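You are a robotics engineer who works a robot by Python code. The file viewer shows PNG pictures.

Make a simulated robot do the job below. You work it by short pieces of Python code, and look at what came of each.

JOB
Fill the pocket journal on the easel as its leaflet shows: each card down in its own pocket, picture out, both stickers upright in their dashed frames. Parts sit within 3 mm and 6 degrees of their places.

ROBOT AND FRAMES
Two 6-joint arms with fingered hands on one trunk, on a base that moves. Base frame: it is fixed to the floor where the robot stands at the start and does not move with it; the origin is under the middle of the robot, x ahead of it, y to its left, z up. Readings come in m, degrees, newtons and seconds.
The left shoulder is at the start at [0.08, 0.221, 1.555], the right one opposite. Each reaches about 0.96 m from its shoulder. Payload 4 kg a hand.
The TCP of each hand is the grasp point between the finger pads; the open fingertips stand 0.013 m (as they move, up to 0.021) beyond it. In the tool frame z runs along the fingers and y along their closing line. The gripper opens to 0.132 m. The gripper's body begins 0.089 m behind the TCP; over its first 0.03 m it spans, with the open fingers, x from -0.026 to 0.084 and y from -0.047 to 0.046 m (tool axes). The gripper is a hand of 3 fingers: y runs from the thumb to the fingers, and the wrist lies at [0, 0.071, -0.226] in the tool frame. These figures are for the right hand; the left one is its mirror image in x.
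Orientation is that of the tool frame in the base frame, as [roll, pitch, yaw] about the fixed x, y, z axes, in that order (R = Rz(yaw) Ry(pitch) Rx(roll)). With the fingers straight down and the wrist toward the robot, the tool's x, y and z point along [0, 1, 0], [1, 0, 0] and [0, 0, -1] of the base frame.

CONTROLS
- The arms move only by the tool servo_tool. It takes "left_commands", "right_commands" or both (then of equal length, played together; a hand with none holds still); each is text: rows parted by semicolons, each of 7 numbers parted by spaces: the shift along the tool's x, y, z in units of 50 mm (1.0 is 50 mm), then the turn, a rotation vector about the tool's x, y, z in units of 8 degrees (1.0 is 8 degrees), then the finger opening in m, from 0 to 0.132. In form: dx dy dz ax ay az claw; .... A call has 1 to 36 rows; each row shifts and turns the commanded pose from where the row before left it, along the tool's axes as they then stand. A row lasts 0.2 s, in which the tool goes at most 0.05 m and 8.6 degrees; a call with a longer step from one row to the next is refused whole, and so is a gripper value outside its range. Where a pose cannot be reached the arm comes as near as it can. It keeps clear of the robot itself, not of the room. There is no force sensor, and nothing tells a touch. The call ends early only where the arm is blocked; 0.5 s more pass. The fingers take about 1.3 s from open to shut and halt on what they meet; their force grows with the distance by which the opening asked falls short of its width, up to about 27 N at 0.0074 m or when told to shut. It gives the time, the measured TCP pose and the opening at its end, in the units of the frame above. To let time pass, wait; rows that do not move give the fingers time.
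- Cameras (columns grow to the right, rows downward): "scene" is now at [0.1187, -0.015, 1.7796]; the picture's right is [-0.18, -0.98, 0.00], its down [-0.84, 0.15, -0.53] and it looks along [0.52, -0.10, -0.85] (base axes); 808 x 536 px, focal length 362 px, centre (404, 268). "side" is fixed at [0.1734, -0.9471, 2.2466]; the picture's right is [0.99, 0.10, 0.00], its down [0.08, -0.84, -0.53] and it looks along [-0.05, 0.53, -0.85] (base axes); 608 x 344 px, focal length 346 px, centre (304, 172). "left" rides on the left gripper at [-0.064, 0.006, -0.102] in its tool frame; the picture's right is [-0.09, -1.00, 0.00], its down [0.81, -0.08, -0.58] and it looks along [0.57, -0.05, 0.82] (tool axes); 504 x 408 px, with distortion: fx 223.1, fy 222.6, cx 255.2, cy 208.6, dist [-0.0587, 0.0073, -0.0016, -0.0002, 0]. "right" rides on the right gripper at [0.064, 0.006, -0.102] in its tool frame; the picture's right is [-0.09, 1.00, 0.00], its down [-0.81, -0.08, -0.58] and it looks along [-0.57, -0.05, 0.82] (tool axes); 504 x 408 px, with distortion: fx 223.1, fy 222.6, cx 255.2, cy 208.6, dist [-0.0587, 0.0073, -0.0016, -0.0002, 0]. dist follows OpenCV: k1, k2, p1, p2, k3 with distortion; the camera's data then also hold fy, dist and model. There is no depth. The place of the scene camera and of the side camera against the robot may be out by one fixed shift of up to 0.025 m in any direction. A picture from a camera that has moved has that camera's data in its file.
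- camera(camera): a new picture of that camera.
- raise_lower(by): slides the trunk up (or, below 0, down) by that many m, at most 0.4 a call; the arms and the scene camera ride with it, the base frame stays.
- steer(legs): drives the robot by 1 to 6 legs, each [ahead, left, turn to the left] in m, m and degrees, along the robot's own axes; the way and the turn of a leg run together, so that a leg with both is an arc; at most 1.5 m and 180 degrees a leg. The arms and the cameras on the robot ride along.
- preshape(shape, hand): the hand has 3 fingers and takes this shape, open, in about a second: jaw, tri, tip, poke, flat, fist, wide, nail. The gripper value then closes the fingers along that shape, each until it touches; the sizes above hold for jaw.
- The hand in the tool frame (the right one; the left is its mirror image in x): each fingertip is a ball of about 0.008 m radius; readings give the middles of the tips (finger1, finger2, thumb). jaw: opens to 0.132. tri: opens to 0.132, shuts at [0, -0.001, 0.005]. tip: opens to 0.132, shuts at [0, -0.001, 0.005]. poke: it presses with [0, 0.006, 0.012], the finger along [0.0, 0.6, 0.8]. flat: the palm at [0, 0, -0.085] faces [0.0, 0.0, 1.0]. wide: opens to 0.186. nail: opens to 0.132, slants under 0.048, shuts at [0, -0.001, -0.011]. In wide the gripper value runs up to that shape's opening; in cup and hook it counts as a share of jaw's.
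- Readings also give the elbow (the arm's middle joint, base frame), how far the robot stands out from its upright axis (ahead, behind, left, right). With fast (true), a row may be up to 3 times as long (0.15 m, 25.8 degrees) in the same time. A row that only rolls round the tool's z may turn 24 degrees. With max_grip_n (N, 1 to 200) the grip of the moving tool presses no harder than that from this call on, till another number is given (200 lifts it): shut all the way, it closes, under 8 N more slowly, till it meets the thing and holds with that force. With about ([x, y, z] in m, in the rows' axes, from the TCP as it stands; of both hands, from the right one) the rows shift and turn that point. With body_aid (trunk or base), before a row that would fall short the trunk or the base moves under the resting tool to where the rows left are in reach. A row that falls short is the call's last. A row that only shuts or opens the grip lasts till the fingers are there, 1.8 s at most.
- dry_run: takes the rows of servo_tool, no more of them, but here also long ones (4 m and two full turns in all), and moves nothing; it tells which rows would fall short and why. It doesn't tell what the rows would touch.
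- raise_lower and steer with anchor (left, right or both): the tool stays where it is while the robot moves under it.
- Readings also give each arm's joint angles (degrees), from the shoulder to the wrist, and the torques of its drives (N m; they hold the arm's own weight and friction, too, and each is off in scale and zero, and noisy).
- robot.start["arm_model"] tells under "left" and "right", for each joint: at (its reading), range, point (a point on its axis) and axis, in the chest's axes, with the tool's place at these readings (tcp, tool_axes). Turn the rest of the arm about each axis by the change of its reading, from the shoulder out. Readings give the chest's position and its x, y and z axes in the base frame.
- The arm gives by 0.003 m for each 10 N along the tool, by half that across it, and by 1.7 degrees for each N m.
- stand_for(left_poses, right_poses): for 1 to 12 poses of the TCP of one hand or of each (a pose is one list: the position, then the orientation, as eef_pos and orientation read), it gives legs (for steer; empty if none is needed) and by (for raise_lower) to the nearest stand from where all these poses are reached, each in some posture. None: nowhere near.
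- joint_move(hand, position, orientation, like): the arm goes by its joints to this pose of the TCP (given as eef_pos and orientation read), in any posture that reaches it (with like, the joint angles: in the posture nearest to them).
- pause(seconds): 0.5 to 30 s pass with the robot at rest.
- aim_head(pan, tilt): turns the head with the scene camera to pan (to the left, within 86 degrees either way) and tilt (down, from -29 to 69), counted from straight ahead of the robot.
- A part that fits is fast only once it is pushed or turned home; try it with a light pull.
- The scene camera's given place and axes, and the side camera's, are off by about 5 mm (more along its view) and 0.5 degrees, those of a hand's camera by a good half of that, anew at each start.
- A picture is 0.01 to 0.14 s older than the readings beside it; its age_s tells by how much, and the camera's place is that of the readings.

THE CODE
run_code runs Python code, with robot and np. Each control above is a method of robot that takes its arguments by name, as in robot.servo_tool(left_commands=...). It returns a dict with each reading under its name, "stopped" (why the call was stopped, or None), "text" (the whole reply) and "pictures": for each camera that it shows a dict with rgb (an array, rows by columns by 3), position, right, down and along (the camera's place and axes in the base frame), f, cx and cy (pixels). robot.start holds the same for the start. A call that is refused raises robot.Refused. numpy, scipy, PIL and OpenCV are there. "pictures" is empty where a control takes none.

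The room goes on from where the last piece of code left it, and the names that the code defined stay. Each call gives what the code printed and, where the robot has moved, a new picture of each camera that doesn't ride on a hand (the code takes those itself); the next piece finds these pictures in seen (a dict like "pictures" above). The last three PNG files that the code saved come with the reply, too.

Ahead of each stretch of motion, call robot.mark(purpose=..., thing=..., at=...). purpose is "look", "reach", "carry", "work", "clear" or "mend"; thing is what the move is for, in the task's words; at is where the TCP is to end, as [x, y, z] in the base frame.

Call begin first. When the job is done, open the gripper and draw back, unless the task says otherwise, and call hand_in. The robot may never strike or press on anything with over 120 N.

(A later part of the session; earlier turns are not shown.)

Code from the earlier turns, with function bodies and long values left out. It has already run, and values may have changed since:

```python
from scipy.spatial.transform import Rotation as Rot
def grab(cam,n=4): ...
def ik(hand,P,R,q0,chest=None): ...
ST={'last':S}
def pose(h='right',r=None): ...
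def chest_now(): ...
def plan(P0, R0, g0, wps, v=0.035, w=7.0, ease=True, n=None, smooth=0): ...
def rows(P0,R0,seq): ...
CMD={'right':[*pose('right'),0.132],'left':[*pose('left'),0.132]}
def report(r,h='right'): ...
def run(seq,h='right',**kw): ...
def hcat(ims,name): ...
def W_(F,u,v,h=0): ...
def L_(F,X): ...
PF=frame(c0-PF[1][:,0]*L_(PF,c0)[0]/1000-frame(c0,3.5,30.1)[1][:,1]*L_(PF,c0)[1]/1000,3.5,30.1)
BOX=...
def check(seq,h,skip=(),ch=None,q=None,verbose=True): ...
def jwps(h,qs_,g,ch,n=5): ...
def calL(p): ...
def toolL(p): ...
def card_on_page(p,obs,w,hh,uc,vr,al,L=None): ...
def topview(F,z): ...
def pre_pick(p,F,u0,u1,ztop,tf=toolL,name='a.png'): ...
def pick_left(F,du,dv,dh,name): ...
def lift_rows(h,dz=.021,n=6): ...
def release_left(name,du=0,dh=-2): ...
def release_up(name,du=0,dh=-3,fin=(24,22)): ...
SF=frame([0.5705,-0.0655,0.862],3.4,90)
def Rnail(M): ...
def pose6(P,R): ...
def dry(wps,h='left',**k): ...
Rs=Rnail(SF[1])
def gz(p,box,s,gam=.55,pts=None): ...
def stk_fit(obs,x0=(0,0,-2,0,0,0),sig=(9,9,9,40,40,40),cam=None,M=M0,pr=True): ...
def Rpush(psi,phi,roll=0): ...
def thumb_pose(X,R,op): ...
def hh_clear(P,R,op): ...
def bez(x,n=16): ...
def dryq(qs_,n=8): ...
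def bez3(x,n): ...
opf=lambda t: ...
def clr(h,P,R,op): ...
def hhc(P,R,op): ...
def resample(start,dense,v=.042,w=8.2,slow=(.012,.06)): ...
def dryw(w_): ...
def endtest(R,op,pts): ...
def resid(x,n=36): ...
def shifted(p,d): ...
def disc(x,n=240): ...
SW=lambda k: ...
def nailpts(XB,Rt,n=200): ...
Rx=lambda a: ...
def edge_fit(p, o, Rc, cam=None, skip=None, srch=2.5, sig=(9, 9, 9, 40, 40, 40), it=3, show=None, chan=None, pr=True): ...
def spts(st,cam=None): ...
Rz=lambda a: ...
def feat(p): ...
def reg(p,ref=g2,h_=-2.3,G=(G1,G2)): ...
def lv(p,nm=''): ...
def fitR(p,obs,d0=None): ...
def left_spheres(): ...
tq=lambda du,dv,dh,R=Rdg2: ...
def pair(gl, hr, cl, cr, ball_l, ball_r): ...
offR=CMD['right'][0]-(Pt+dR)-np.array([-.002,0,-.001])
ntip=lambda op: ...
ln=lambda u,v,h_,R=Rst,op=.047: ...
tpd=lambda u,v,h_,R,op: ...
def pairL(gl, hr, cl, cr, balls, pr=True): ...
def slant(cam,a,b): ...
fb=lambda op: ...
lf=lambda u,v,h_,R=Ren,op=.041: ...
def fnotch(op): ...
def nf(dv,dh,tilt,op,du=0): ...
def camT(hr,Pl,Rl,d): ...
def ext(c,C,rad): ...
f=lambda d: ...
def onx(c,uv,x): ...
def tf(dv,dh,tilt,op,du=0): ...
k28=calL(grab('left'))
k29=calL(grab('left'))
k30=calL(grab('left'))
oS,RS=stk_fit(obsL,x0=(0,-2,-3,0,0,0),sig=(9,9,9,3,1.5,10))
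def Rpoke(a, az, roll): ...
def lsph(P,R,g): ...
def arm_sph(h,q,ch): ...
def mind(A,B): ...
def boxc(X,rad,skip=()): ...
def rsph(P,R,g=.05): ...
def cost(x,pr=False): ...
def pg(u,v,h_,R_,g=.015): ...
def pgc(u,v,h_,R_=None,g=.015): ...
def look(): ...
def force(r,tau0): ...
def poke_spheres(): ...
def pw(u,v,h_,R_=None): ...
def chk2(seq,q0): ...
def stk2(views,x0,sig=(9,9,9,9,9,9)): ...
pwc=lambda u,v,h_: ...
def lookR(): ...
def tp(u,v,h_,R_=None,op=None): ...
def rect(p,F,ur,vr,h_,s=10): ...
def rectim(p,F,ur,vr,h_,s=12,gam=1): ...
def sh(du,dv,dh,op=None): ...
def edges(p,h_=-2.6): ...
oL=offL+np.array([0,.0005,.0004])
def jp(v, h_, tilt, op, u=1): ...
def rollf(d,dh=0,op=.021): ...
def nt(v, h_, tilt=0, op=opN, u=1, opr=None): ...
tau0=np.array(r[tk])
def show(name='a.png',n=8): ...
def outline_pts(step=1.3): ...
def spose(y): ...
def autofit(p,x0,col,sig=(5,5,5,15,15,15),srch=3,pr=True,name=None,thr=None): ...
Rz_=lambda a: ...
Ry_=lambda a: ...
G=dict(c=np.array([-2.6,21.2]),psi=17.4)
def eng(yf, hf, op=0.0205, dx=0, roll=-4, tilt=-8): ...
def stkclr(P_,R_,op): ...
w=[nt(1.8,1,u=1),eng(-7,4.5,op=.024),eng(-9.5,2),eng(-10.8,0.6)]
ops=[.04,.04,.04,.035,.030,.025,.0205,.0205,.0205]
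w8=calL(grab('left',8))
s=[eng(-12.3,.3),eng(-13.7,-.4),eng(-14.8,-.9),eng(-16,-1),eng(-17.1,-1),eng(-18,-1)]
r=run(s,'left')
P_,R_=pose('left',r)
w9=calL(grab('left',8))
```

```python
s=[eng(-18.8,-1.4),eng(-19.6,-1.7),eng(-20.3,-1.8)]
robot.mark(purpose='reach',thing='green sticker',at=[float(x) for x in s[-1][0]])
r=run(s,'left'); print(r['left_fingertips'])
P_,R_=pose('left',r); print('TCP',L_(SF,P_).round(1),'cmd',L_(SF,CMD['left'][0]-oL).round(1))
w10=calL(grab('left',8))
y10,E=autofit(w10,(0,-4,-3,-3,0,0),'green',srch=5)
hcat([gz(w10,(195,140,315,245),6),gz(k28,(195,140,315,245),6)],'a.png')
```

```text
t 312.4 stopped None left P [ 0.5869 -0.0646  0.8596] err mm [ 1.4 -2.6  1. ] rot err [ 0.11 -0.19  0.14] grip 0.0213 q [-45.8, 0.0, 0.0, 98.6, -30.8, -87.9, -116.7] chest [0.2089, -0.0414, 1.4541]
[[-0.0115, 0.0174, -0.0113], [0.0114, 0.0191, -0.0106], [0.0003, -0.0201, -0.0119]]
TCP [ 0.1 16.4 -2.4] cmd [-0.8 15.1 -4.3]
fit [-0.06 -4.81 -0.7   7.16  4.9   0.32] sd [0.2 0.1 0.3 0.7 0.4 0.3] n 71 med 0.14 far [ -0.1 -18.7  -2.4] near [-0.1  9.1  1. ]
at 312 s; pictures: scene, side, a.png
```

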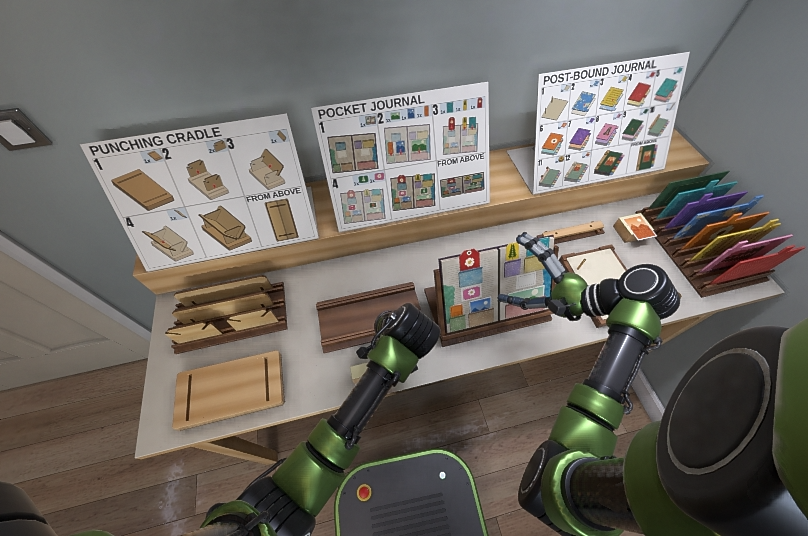

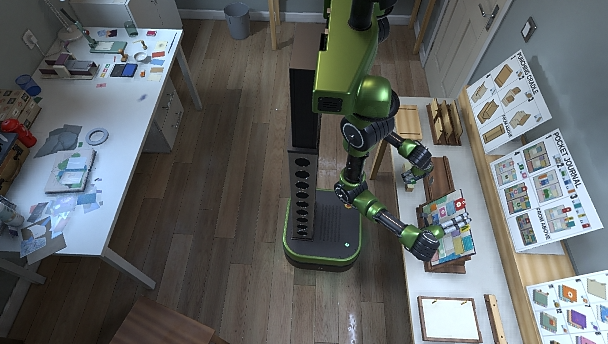

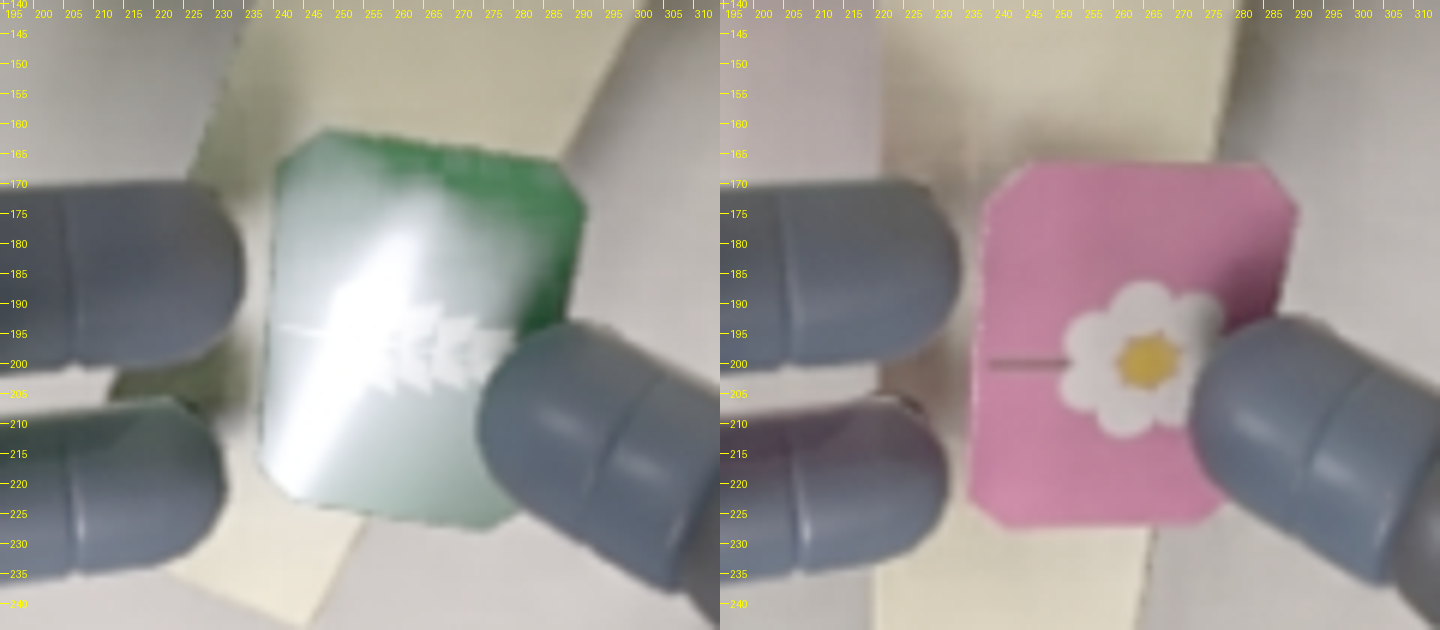

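```python
s=[eng(-20.6,-2.6),eng(-20.8,-3.4),eng(-20.9,-4.1)]
robot.mark(purpose='reach',thing='green sticker',at=[float(x) for x in s[-1][0]])
r=run(s,'left'); print(r['left_fingertips'])
P_,R_=pose('left',r); print('TCP',L_(SF,P_).round(1),'cmd',L_(SF,CMD['left'][0]-oL).round(1))
w11=calL(grab('left',8))
y11,E=autofit(w11,(0,-4.5,-3,-5,2,0),'green',srch=5)
hcat([gz(w11,(195,140,315,245),6),gz(k28,(195,140,315,245),6)],'a.png')
```

```text
t 313.3 stopped None left P [ 0.5874 -0.0645  0.8594] err mm [ 2.5 -2.3  3.1] rot err [-0.1  -0.48  0.23] grip 0.0207 q [-45.9, -0.1, 0.0, 98.6, -30.9, -87.7, -116.5] chest [0.2088, -0.0412, 1.4542]
[[-0.0115, 0.0174, -0.0113], [0.0114, 0.0191, -0.0106], [0.0, -0.0188, -0.0123]]
TCP [ 0.  16.9 -2.6] cmd [-0.6 14.5 -6.6]
fit [ 0.01 -4.4  -0.57  6.15  4.61  0.33] sd [0.2 0.1 0.4 0.8 0.5 0.4] n 56 med 0.13 far [  0.  -18.3  -2.1] near [-0.   9.5  0.9]
at 313 s; pictures: scene, side, a.png
```

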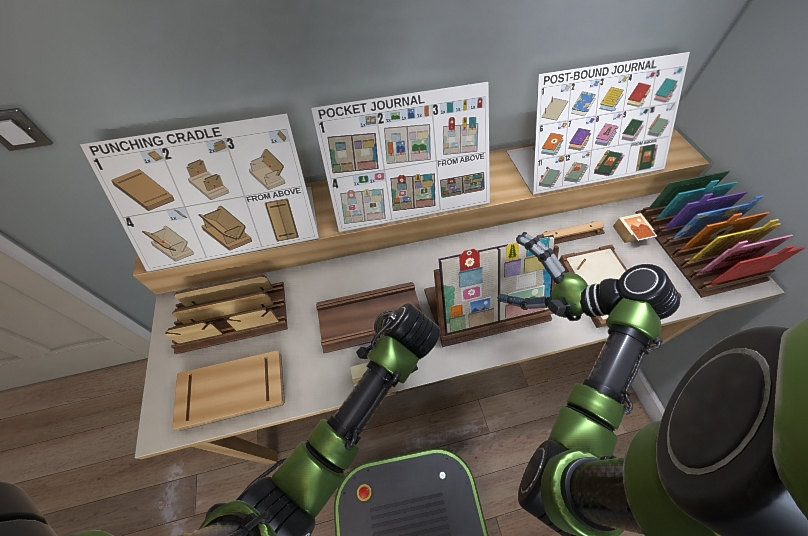

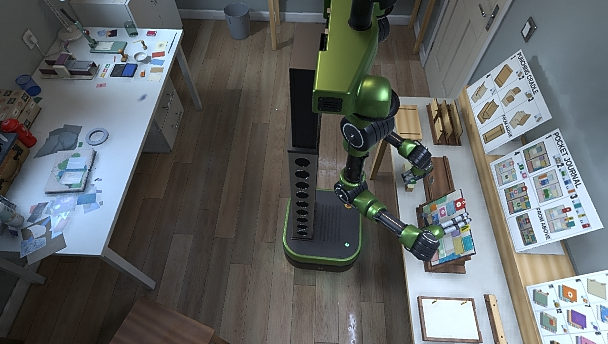

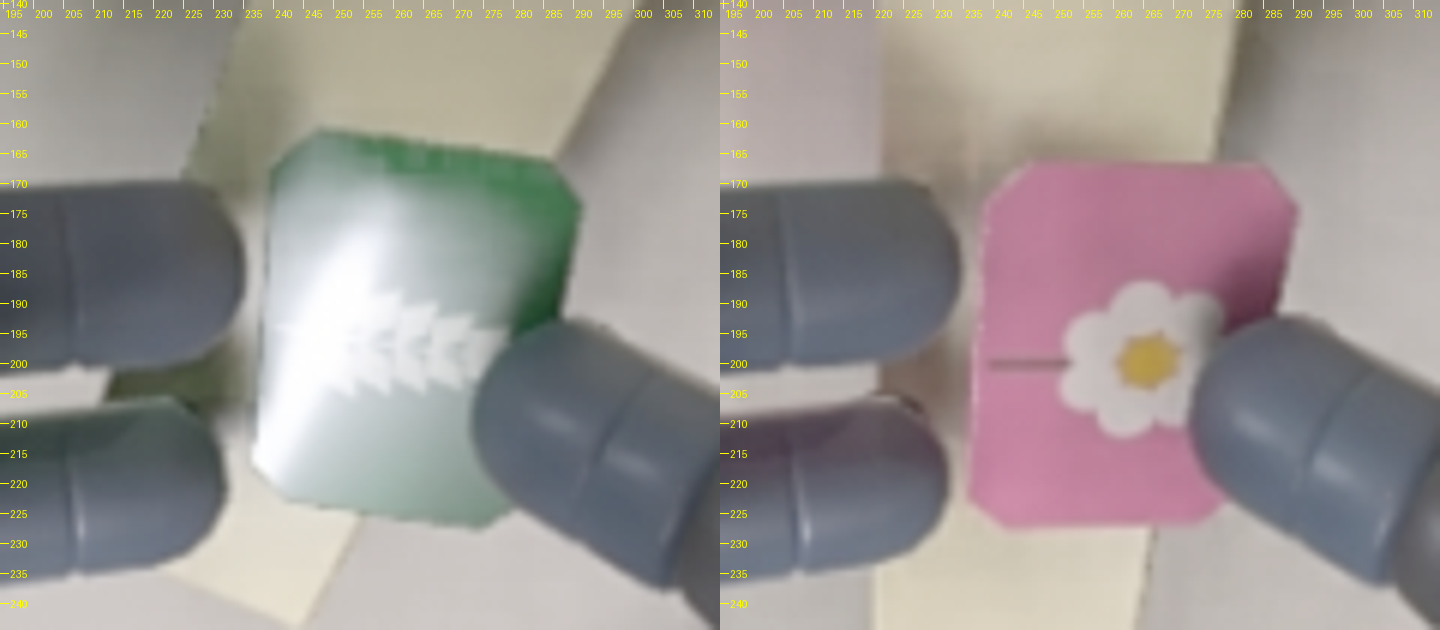

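```python
print('F now',(force(r,tau0)@SF[1]).round(1))
s=[eng(-20.6,-2.5),eng(-20.3,-1),eng(-20.1,0),eng(-20,.7),eng(-20,1.3),eng(-20,1.8)]
robot.mark(purpose='mend',thing='green sticker',at=[float(x) for x in s[-1][0]])
r=run(s,'left'); print(r['left_fingertips'],'F',(force(r,tau0)@SF[1]).round(1))
P_,R_=pose('left',r); print('TCP',L_(SF,P_).round(1),'cmd',L_(SF,CMD['left'][0]-oL).round(1))
w12=calL(grab('left',8))
y12,E=autofit(w12,(0,-4.5,-1,7,4,0),'green',srch=5)
hcat([gz(w12,(195,140,315,245),6),gz(w10,(195,140,315,245),6)],'a.png')
```

```text
F now [-2.8  6.7  6.8]
t 314.6 stopped None left P [ 0.586  -0.0639  0.8594] err mm [ 0.2 -2.  -2.8] rot err [ 0.04 -0.    0.16] grip 0.0201 q [-45.7, -0.1, 0.0, 98.7, -30.6, -88.0, -116.9] chest [0.2087, -0.0418, 1.4541]
[[-0.0115, 0.0174, -0.0113], [0.0116, 0.018, -0.011], [0.0, -0.0188, -0.0123]] F [ 0.4  0.8 -3.1]
TCP [-0.7 15.6 -2.6] cmd [-0.9 15.4 -0.7]
fit [ 0.17 -2.55 -0.16  6.79  4.57  1.54] sd [0.2 0.1 0.4 0.7 0.4 0.3] n 63 med 0.14 far [  0.5 -16.4  -1.8] near [-0.1 11.3  1.5]
at 315 s; pictures: scene, side, a.png
```

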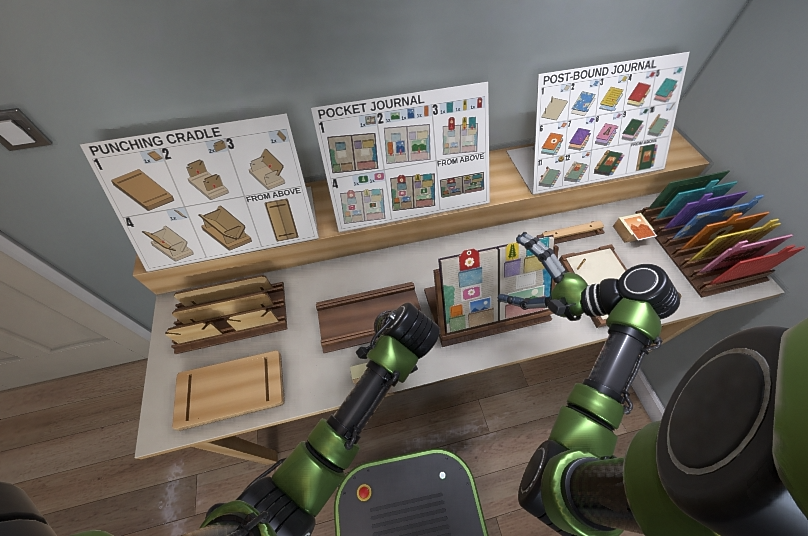

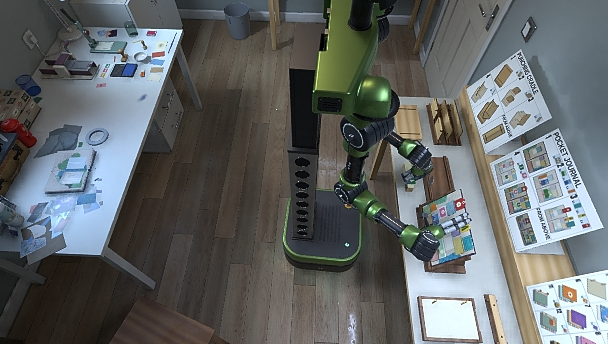

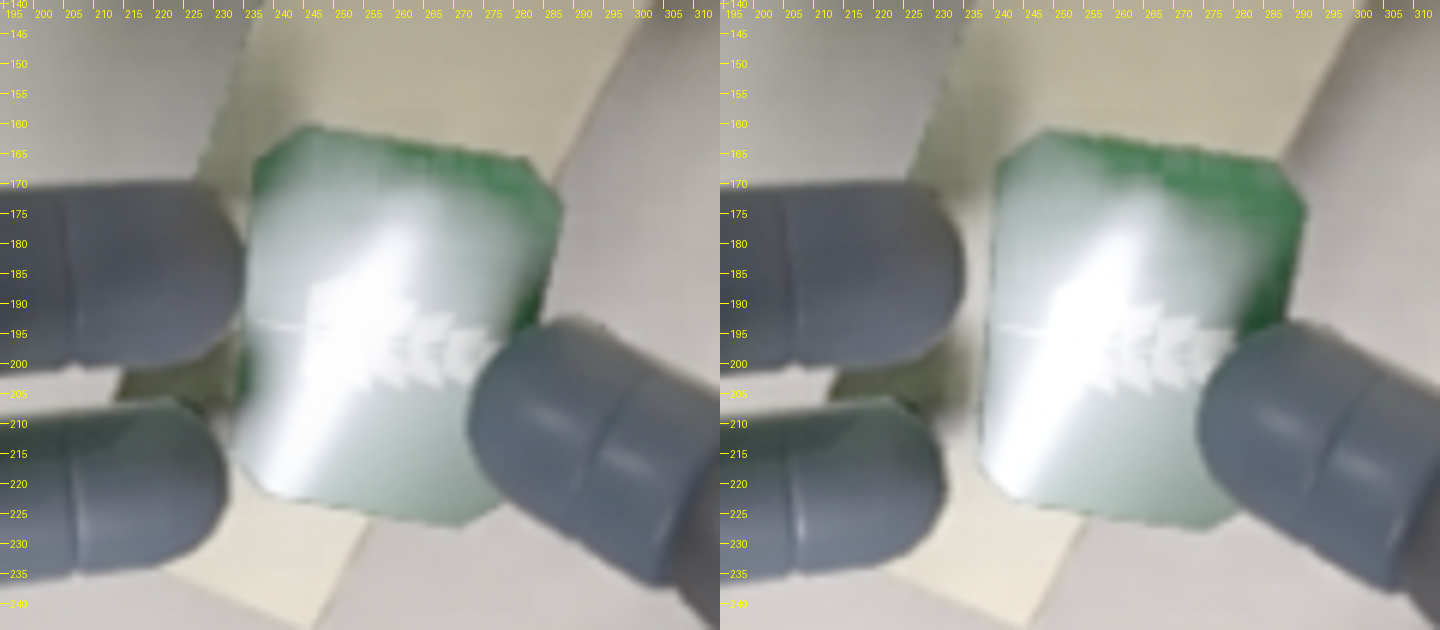

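```python
s=[eng(-20.7,.9),eng(-21.3,-.2),eng(-21.6,-1.1),eng(-21.6,-1.8)]
robot.mark(purpose='reach',thing='green sticker',at=[float(x) for x in s[-1][0]])
r=run(s,'left'); print(r['left_fingertips'],'F',(force(r,tau0)@SF[1]).round(1))
P_,R_=pose('left',r); print('TCP',L_(SF,P_).round(1),'cmd',L_(SF,CMD['left'][0]-oL).round(1))
w13=calL(grab('left',8))
y13,E=autofit(w13,(0,-4,-2,0,3,1),'green',srch=5)
hcat([gz(w13,(195,140,315,245),6),gz(k28,(195,140,315,245),6)],'a.png')
```

```text
t 315.6 stopped None left P [ 0.5847 -0.0642  0.859 ] err mm [ 0.4 -1.8  0.4] rot err [0.14 0.03 0.16] grip 0.0201 q [-45.9, -0.2, 0.0, 98.4, -30.6, -87.9, -116.6] chest [0.2086, -0.0417, 1.4541]
[[-0.0115, 0.0174, -0.0113], [0.0116, 0.018, -0.011], [0.0, -0.0188, -0.0123]] F [-0.9  0.5 -2.6]
TCP [-0.5 14.3 -3. ] cmd [-0.4 13.8 -4.3]
fit [  0.69  -3.97  -4.95 -16.01  -3.27   1.41] sd [0.2 0.  0.4 0.4 0.3 0.3] n 73 med 0.14 far [  0.9 -17.4  -1.1] near [ 0.5  9.5 -8.8]
at 316 s; pictures: scene, side, a.png
```

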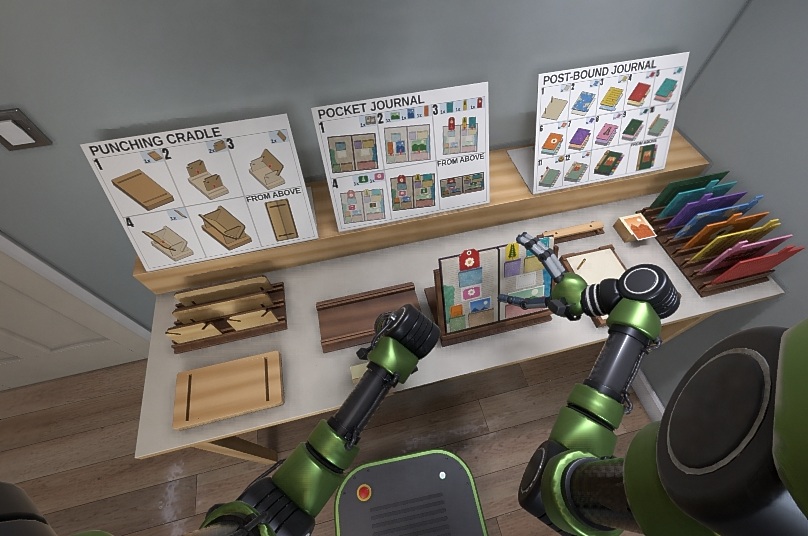

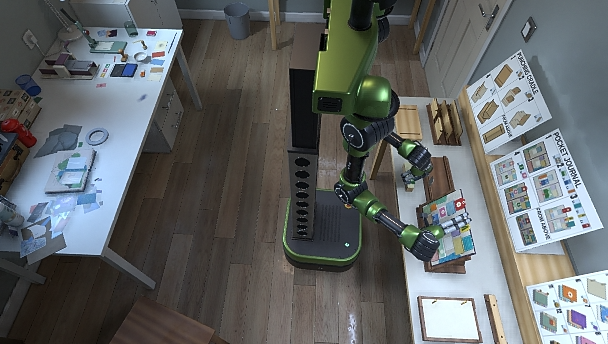

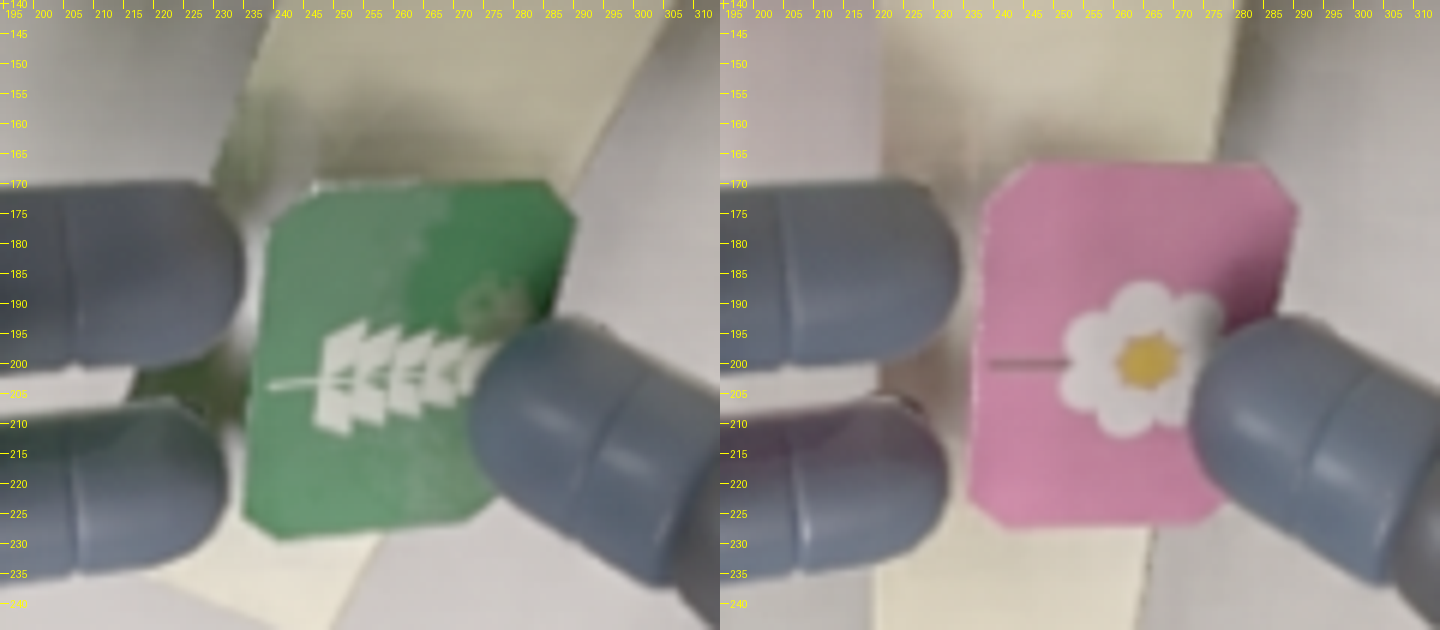

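```python
s=[eng(-21.6,-1.0),eng(-21.6,-.3)]
robot.mark(purpose='reach',thing='green sticker',at=[float(x) for x in s[-1][0]])
r=run(s,'left')
w14=calL(grab('left',8))
y14,E=autofit(w14,(.6,-4,-4,-11,-2,1),'green',srch=5)
hcat([gz(w14,(195,140,315,245),6),gz(k28,(195,140,315,245),6)],'a.png')
```

```text
t 316.3 stopped None left P [ 0.5841 -0.0629  0.859 ] err mm [-0.2 -0.5 -1.1] rot err [0.14 0.03 0.16] grip 0.0201 q [-45.9, -0.2, 0.0, 98.7, -30.6, -88.0, -116.7] chest [0.2086, -0.0417, 1.4541]
fit [ 0.95 -3.54 -1.63 -1.36  1.36  1.54] sd [0.2 0.  0.3 0.6 0.4 0.3] n 74 med 0.18 far [  1.3 -17.5  -1.3] near [ 0.6 10.4 -2. ]
at 316 s; pictures: scene, side, a.png
```

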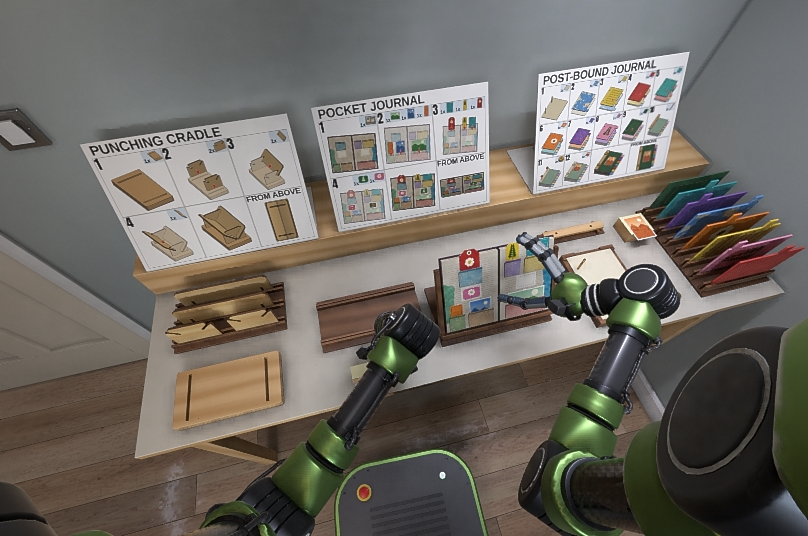

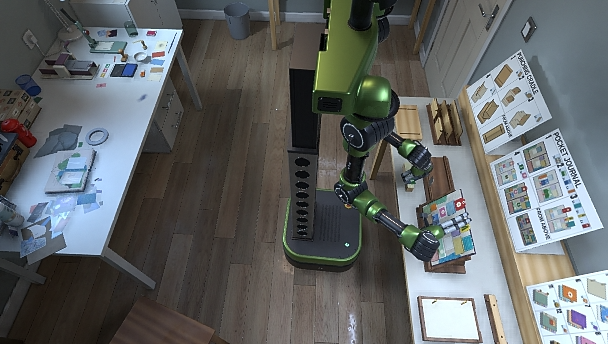

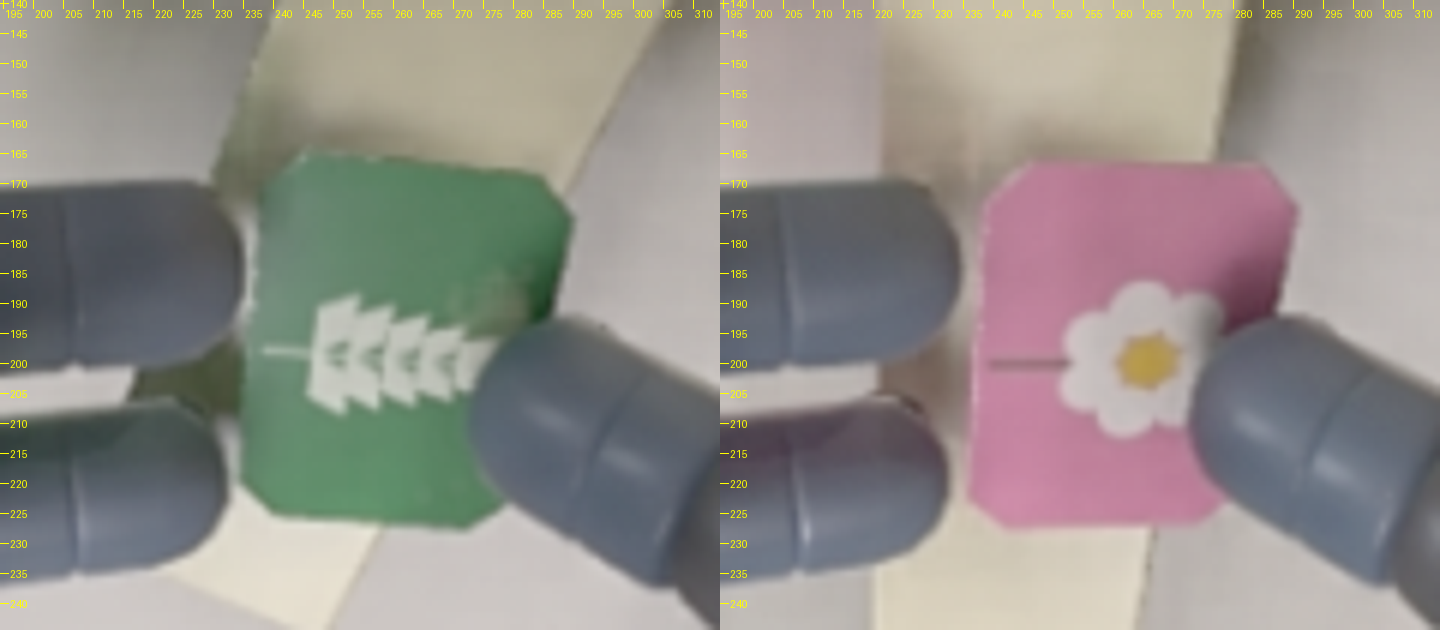

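```python
s=[eng(-21.7,-1.05)]
robot.mark(purpose='reach',thing='green sticker',at=[float(x) for x in s[-1][0]])
r=run(s,'left')
w15=calL(grab('left',8))
y15,E=autofit(w15,(.8,-3.8,-3,-7,-1,1.5),'green',srch=5)
hcat([gz(w15,(195,140,315,245),6),gz(k28,(195,140,315,245),6)],'a.png')
```

```text
t 316.8 stopped None left P [ 0.5841 -0.0633  0.8587] err mm [-0.1 -0.8 -0.6] rot err [ 0.04 -0.    0.16] grip 0.0201 q [-45.9, -0.1, 0.0, 98.6, -30.6, -88.0, -116.7] chest [0.2086, -0.0417, 1.4541]
fit [ 0.92 -3.73 -2.16 -5.15  0.59  1.49] sd [0.2 0.  0.3 0.6 0.4 0.3] n 73 med 0.17 far [  1.3 -17.7  -0.9] near [ 0.5 10.2 -3.4]
at 317 s; pictures: scene, side, a.png
```

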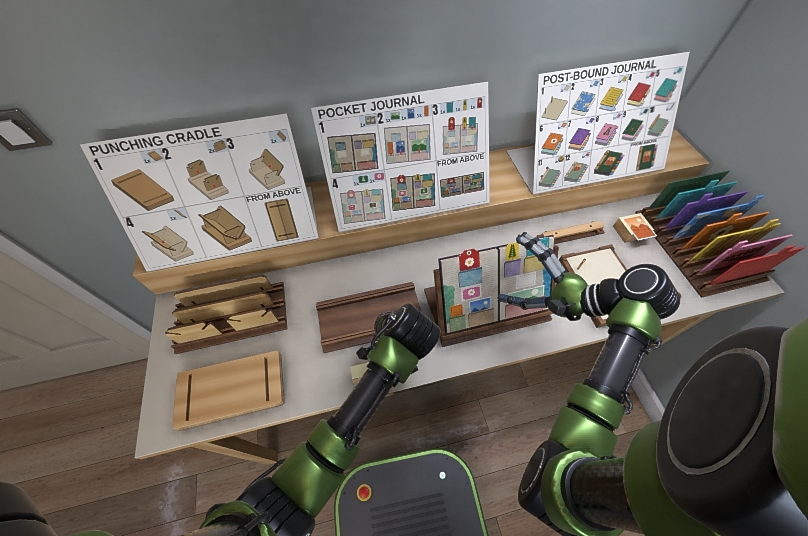

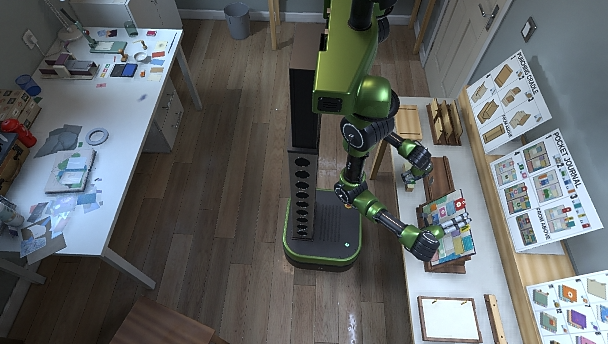

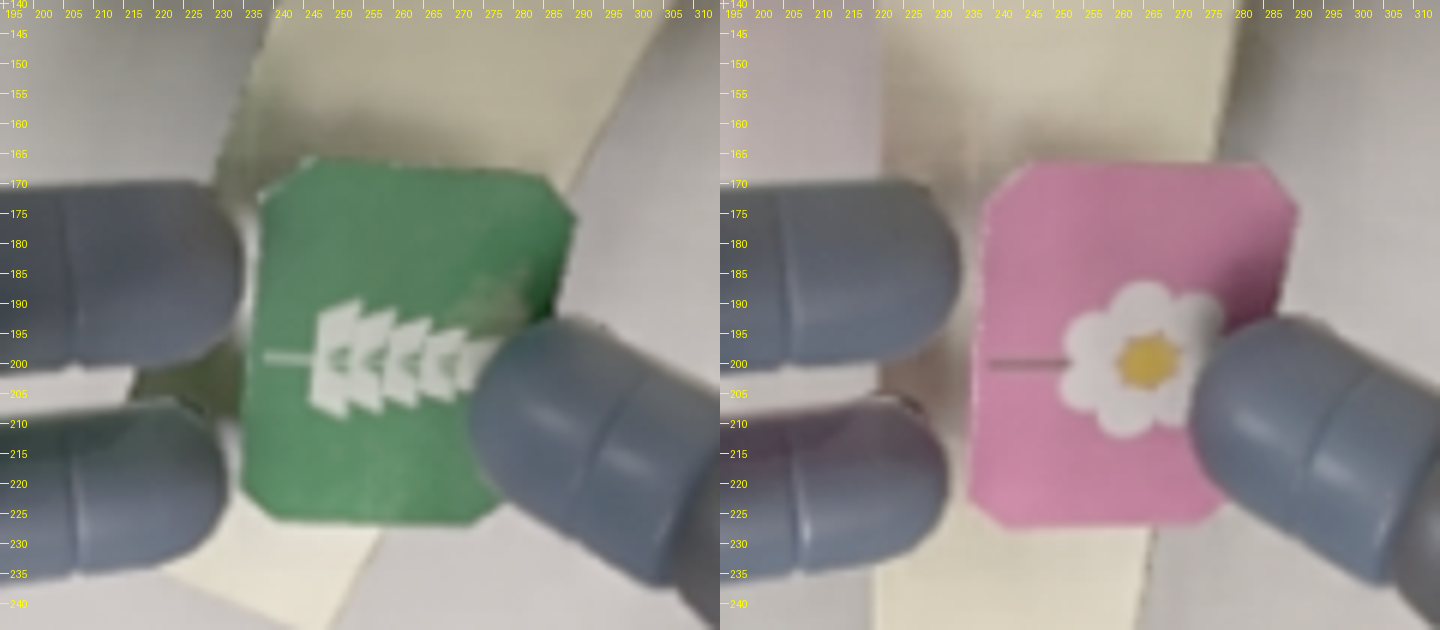

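```python
Pc,Rc,_=CMD['left']
robot.mark(purpose='reach',thing='green sticker',at=[float(x) for x in Pc])
r=run([(Pc,Rc,.015)],'left',max_grip_n=3); print(r['left_fingertips'])
w16=calL(grab('left',8))
y16,E=autofit(w16,(.8,-1.8,-3,0,0,1),'green',srch=5)
hcat([gz(w16,(195,140,315,245),6),gz(k29,(195,140,315,245),6)],'a.png')
```

```text
t 317.8 stopped None left P [ 0.5847 -0.0645  0.8582] err mm [ 0.5 -2.  -1.1] rot err [0.14 0.03 0.16] grip 0.0174 q [-45.9, -0.2, 0.0, 98.5, -30.6, -87.9, -116.7] chest [0.2087, -0.0417, 1.4541]
[[-0.0124, 0.0169, -0.0107], [0.0124, 0.0165, -0.0105], [0.0005, -0.0164, -0.0113]]
fit [ 2.26 -2.54 -1.05 -4.49  2.07  0.41] sd [0.3 0.1 0.5 0.7 0.5 0.4] n 60 med 0.17 far [  2.4 -16.5   0. ] near [ 2.1 11.4 -2.1]
at 318 s; pictures: scene, side, a.png
```

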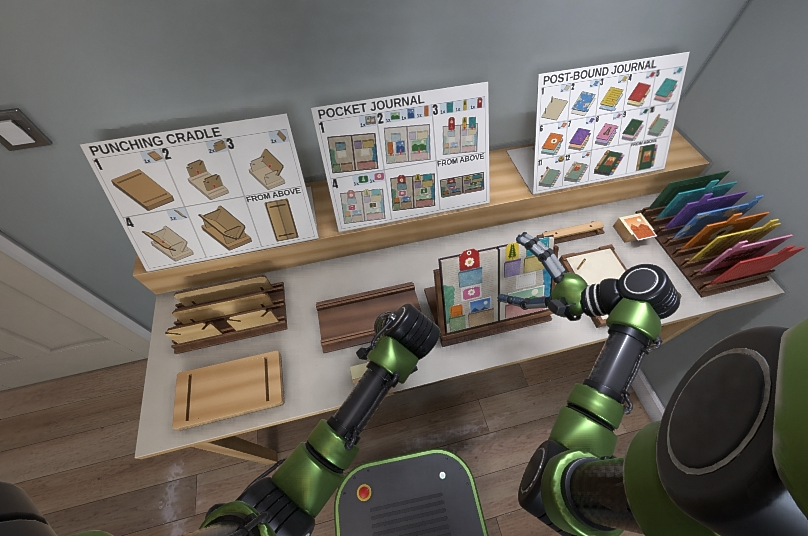

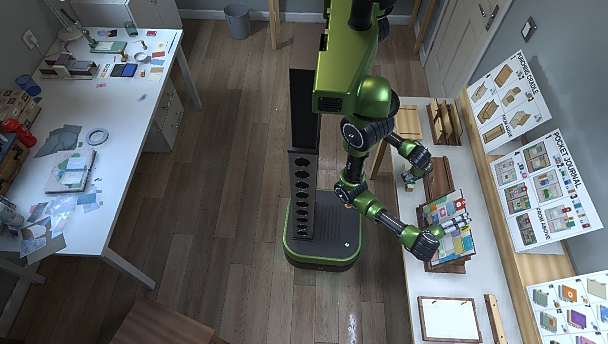

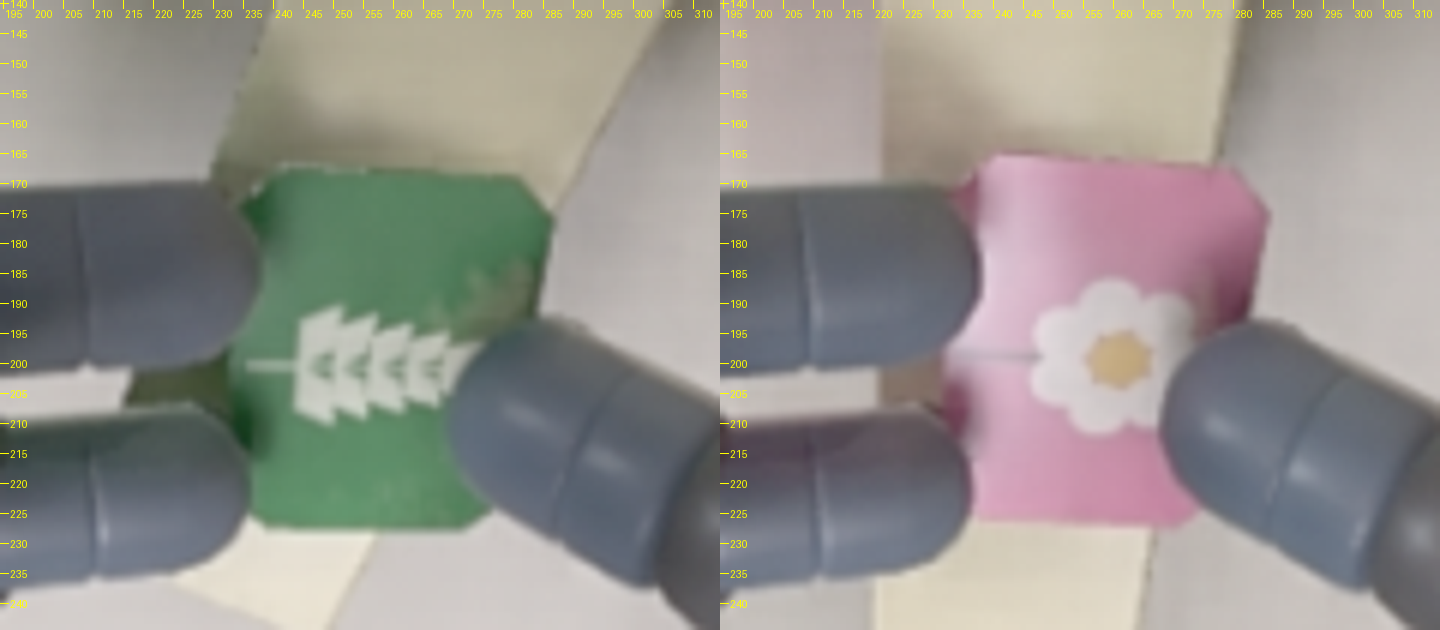

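```python
Pc,Rc,_=CMD['left']
s=[(Pc+[0,0,z/1000],Rc,.015) for z in (1.5,4,7,10)]
robot.mark(purpose='carry',thing='green sticker',at=[float(x) for x in W_(PF,66.2,97.8,0)])
r=run(s,'left'); print(r['left_fingertips'])
w17=calL(grab('left',10))
y17,E=autofit(w17,(1.5,-2.3,-2,-3,1,.5),'green',srch=4)
hcat([gz(w17,(195,140,315,245),6),gz(k30,(195,140,315,245),6)],'a.png')
```

```text
t 319.0 stopped None left P [ 0.5842 -0.0645  0.8674] err mm [ 0.  -2.  -1.9] rot err [ 0.04 -0.    0.16] grip 0.016 q [-45.8, -0.2, 0.0, 100.2, -30.6, -89.3, -117.5] chest [0.2086, -0.0417, 1.4541]
[[-0.0118, 0.0162, -0.0109], [0.0124, 0.0165, -0.0105], [0.0001, -0.0155, -0.0128]]
fit [ 2.94 -2.36 -0.12 -1.94  3.12  0.31] sd [0.3 0.1 0.5 0.7 0.6 0.5] n 54 med 0.1 far [  3.  -16.3   0.4] near [ 2.9 11.6 -0.6]
at 319 s; pictures: scene, side, a.png
```

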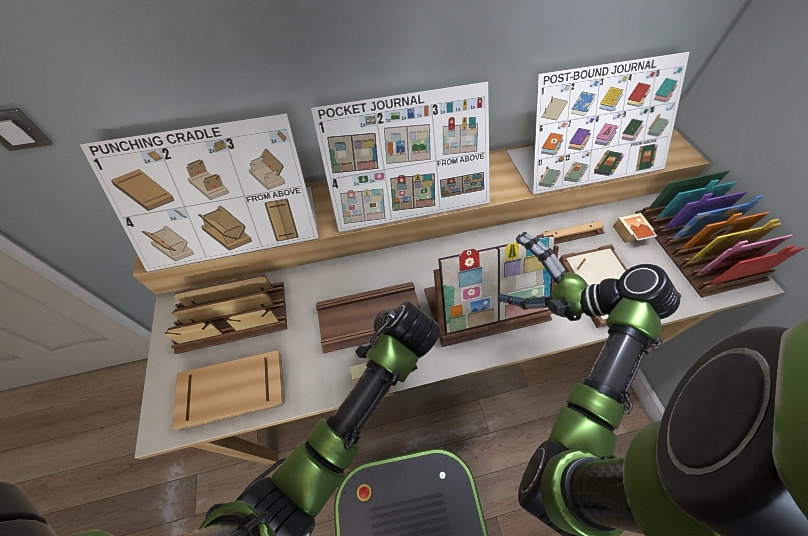

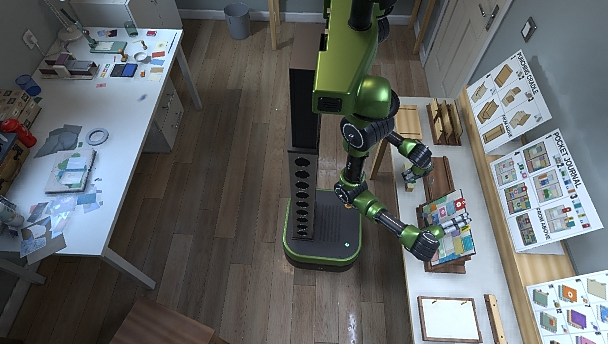

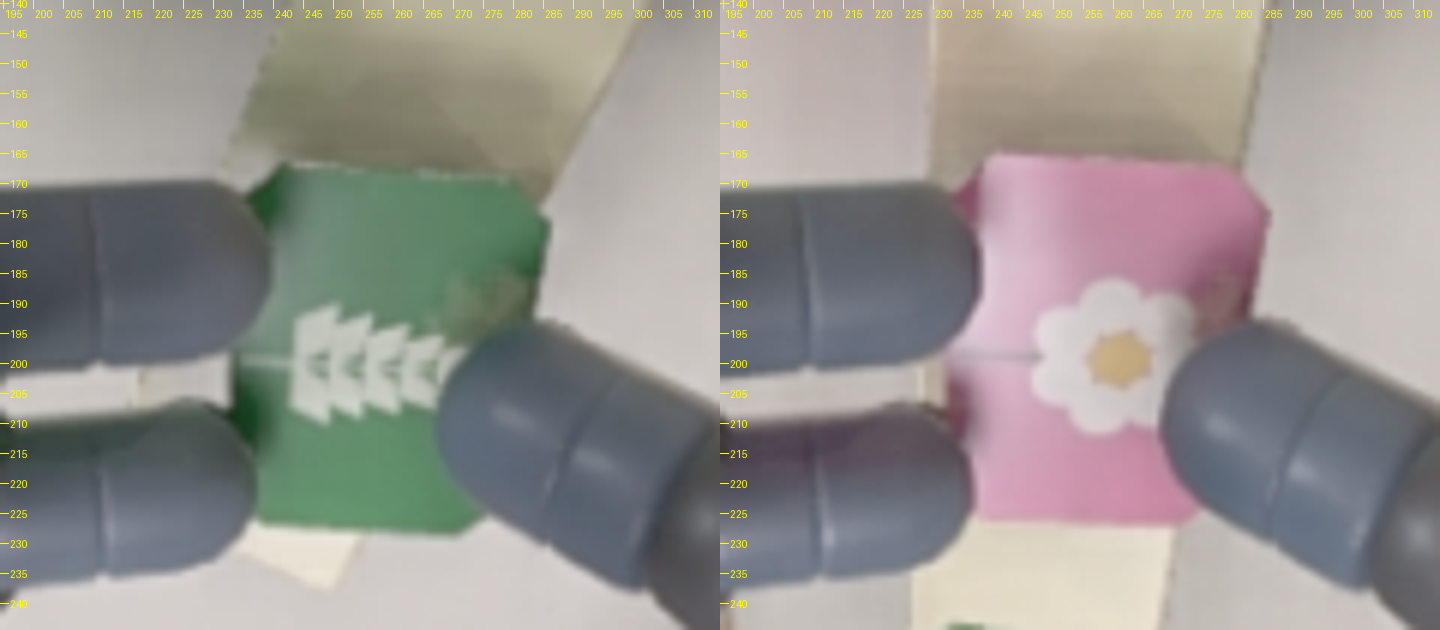

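```python
oS_p=oS.copy(); oS=oS_p+np.array([.0011,.0001,0])
ch=chest_now(); q0=np.array(r['left_joint angles']); Pc,Rc,_=CMD['left']
B=(Pc+[-.004,0,.032],Rc,.015); qB,e=ik('left',B[0],B[1],q0,ch)
A=pgc(-98,98,54); qA,e=ik('left',A[0],A[1],np.array([-75,14,0,66,-107,-81,-78.]),ch)
mid=jwps('left',[qB,qA],.015,ch,n=6)[:-1]
off=[.011,.024,.033,.033,.021]; oy=[0,.005,.01,.014,.012]
mid=[(p+np.array([-off[i],oy[i],off[i]*.15]),R_,.015) for i,(p,R_,g) in enumerate(mid)]
sL=plan(*CMD['left'],[B]+mid+[A,pgc(-80,99,44)],v=.03,w=6,smooth=1)
Q=check(sL,'left')
b=CMD['right']; RS_=rsph(b[0]-offR,b[1],.13); RA=arm_sph('right',np.array(r['right_joint angles']),ch)
out=[]
for i,a in enumerate(sL):
    LS_=lsph(*a); LA=arm_sph('left',Q[i],ch)
    out.append((mind(LS_,RS_)[0],mind(LS_,RA)[0],mind(LA,RA)[0],mind(LA,RS_)[0],boxc(*LS_)[0]))
out=np.array(out); print(out.T.round())
print(robot.dry_run(left_commands=rows(*CMD['left'][:2],sL))['text'][:100])
LS_=lsph(*sL[-1]); LA=arm_sph('left',Q[-1],ch)
for d in np.linspace(0,.145,6):
    t=PF[1][:,0]*d
    print(round(d,3),boxc(LS_[0]+t,LS_[1]),boxc(RS_[0]+t,RS_[1]),boxc(RA[0]+t,RA[1]),boxc(LA[0]+t,LA[1]))
print({k:BOX[k][1:] for k in ['lowpk','uppk','blueIn','tealIn','greenIn','orangeIn','yellowIn','redIn']})
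```

```text
left 19 rows; clearance (0.5, 'block', 0, 'row', 0) ik err 0.0 q min [ -74.    0.   66. -107.  -93. -120.] max [-45.  14. 104. -30. -80. -77.]
[[182. 184. 183. 169. 154. 144. 135. 131. 128. 128. 128. 129. 126. 112.  96.  75.  58.  47.  42.]
 [198. 198. 197. 177. 156. 135. 114.  96.  78.  63.  49.  38.  29.  22.  17.  15.  16.  15.  16.]
 [207. 207. 205. 185. 164. 143. 123. 104.  86.  71.  58.  46.  38.  30.  25.  24.  24.  23.  24.]
 [191. 192. 191. 177. 162. 152. 143. 139. 136. 136. 136. 137. 138. 138. 140. 140. 136. 128. 124.]
 [ 12.  23.  33.  37.  35.  34.  35.  38.  43.  46.  52.  50.  43.  40.  43.  47.  43.  40.  37.]]
every row is in reach
left fingertips at the last pose, as now bent (base frame): [[0.626, -0.236, 0
0.0 (37.1, 'uppk', 4) (34.0, 'jtop', 0) (145.0, 'rightkit', 13) (162.2, 'table', 13)
0.029 (37.1, 'uppk', 4) (34.0, 'page', 0) (145.0, 'rightkit', 13) (162.2, 'table', 13)
0.058 (37.1, 'uppk', 4) (34.0, 'jtop', 0) (145.0, 'rightkit', 13) (162.1, 'table', 13)
0.087 (37.1, 'uppk', 4) (34.0, 'jtop', 0) (145.0, 'rightkit', 13) (162.1, 'table', 13)
0.116 (37.1, 'uppk', 4) (30.6, 'rightkit', 2) (145.0, 'rightkit', 13) (158.1, 'rightkit', 13)
0.145 (37.1, 'uppk', 4) (17.3, 'rightkit', 1) (145.0, 'rightkit', 13) (142.0, 'rightkit', 13)
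{'lowpk': ((-128, 0, 0), (120, 45, 6.5)), 'uppk': ((-96, 119, 0), (124, 162, 4)), 'blueIn': ((-74, 40, 0), (-20, 77, 1.5)), 'tealIn': ((63, 156, 0), (117, 200, 1.5)), 'greenIn': ((19, 40, 0), (114, 75, 1.5)), 'orangeIn': ((-122, 40, 0), (-91, 75, 1.5)), 'yellowIn': ((14, 156, 0), (46, 203, 1.5)), 'redIn': ((-93, 156, 0), (-46, 209, 1.5))}
at 319 s; pictures: scene, side
```

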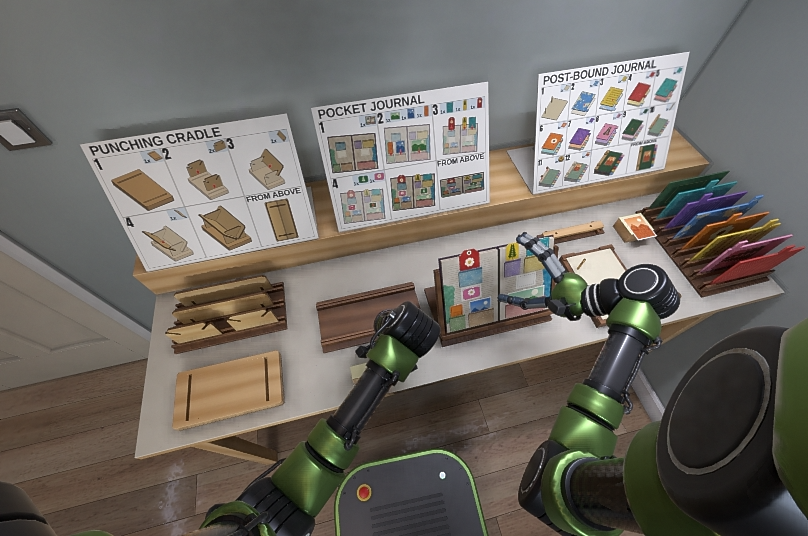

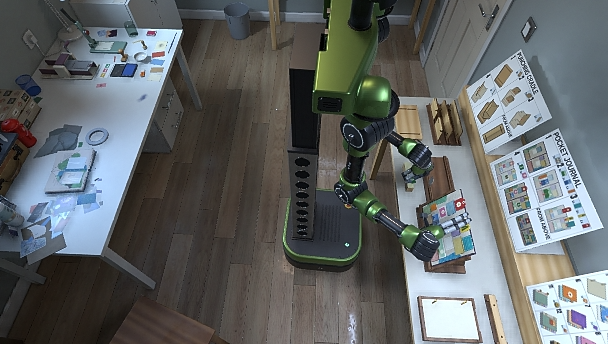

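```python
robot.mark(purpose='carry',thing='green sticker',at=[float(x) for x in pgc(66.2,97.8,1)[0]])
r=run(sL,'left')
w18=look(); y18,E=autofit(w18,y17,'green',srch=3)
ok=abs(y18[1]-y17[1])<1.5 and r['stopped'] is None
b0=np.array(r['robot x, y, heading']); print(b0,ok)
if ok:
    d=PF[1][:,0]*.134; d=Rz_(-b0[2])@d
    r=robot.steer(legs=[[round(float(d[0]),4),round(float(d[1]),4),0]]); ST['last']=r
    b1=np.array(r['robot x, y, heading']); print(r['stopped'],b1,r['chest position'])
    Rb=Rz_(b1[2]-b0[2])
    for h_ in ('left','right'):
        P_,R_,g_=CMD[h_]; CMD[h_]=[np.r_[b1[:2],0]+Rb@(P_-np.r_[b0[:2],0]),Rb@R_,g_]; report(r,h_)
    w19=look(); y19,E=autofit(w19,y17,'green',srch=3)
    hcat([gz(w19,(170,110,350,270),6)],'a.png')
```

```text
t 323.4 stopped None left P [ 0.6429 -0.2487  0.9711] err mm [-0.7 -3.5  0.6] rot err [-0.11  0.29 -0.06] grip 0.0154 q [-74.8, 14.0, 0.0, 66.1, -106.7, -81.1, -77.7] chest [0.2083, -0.0417, 1.4547]
Traceback (most recent call last):
  File "code209", line 8, in look
    p=calL(grab('left')); q=localize(p,thr=.7,st=1.5,sr=.3); Pl,Rl=toolL(q)
                            ~~~~~~~~^^^^^^^^^^^^^^^^^^^^^^^
  File "code43", line 10, in localize
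    m=match(CS[t['ref']],p,F,l[0],l[1],l[2],14 if leaf else 6,srch+(2 if leaf else 0),.8 if leaf else .4,thr)
  File "code21", line 7, in match
    a=patch(ref,F,u,v,h,half,res) if isinstance(ref,dict) else ref
      ~~~~~^^^^^^^^^^^^^^^^^^^^^^
  File "code21", line 3, in patch
    return rect(p,F,u-half,u+half+1e-6,v-half-1e-6,v+half,h,res,True)
TypeError: rect() takes from 5 to 6 positional arguments but 9 were given
at 323 s; pictures: scene, side
```

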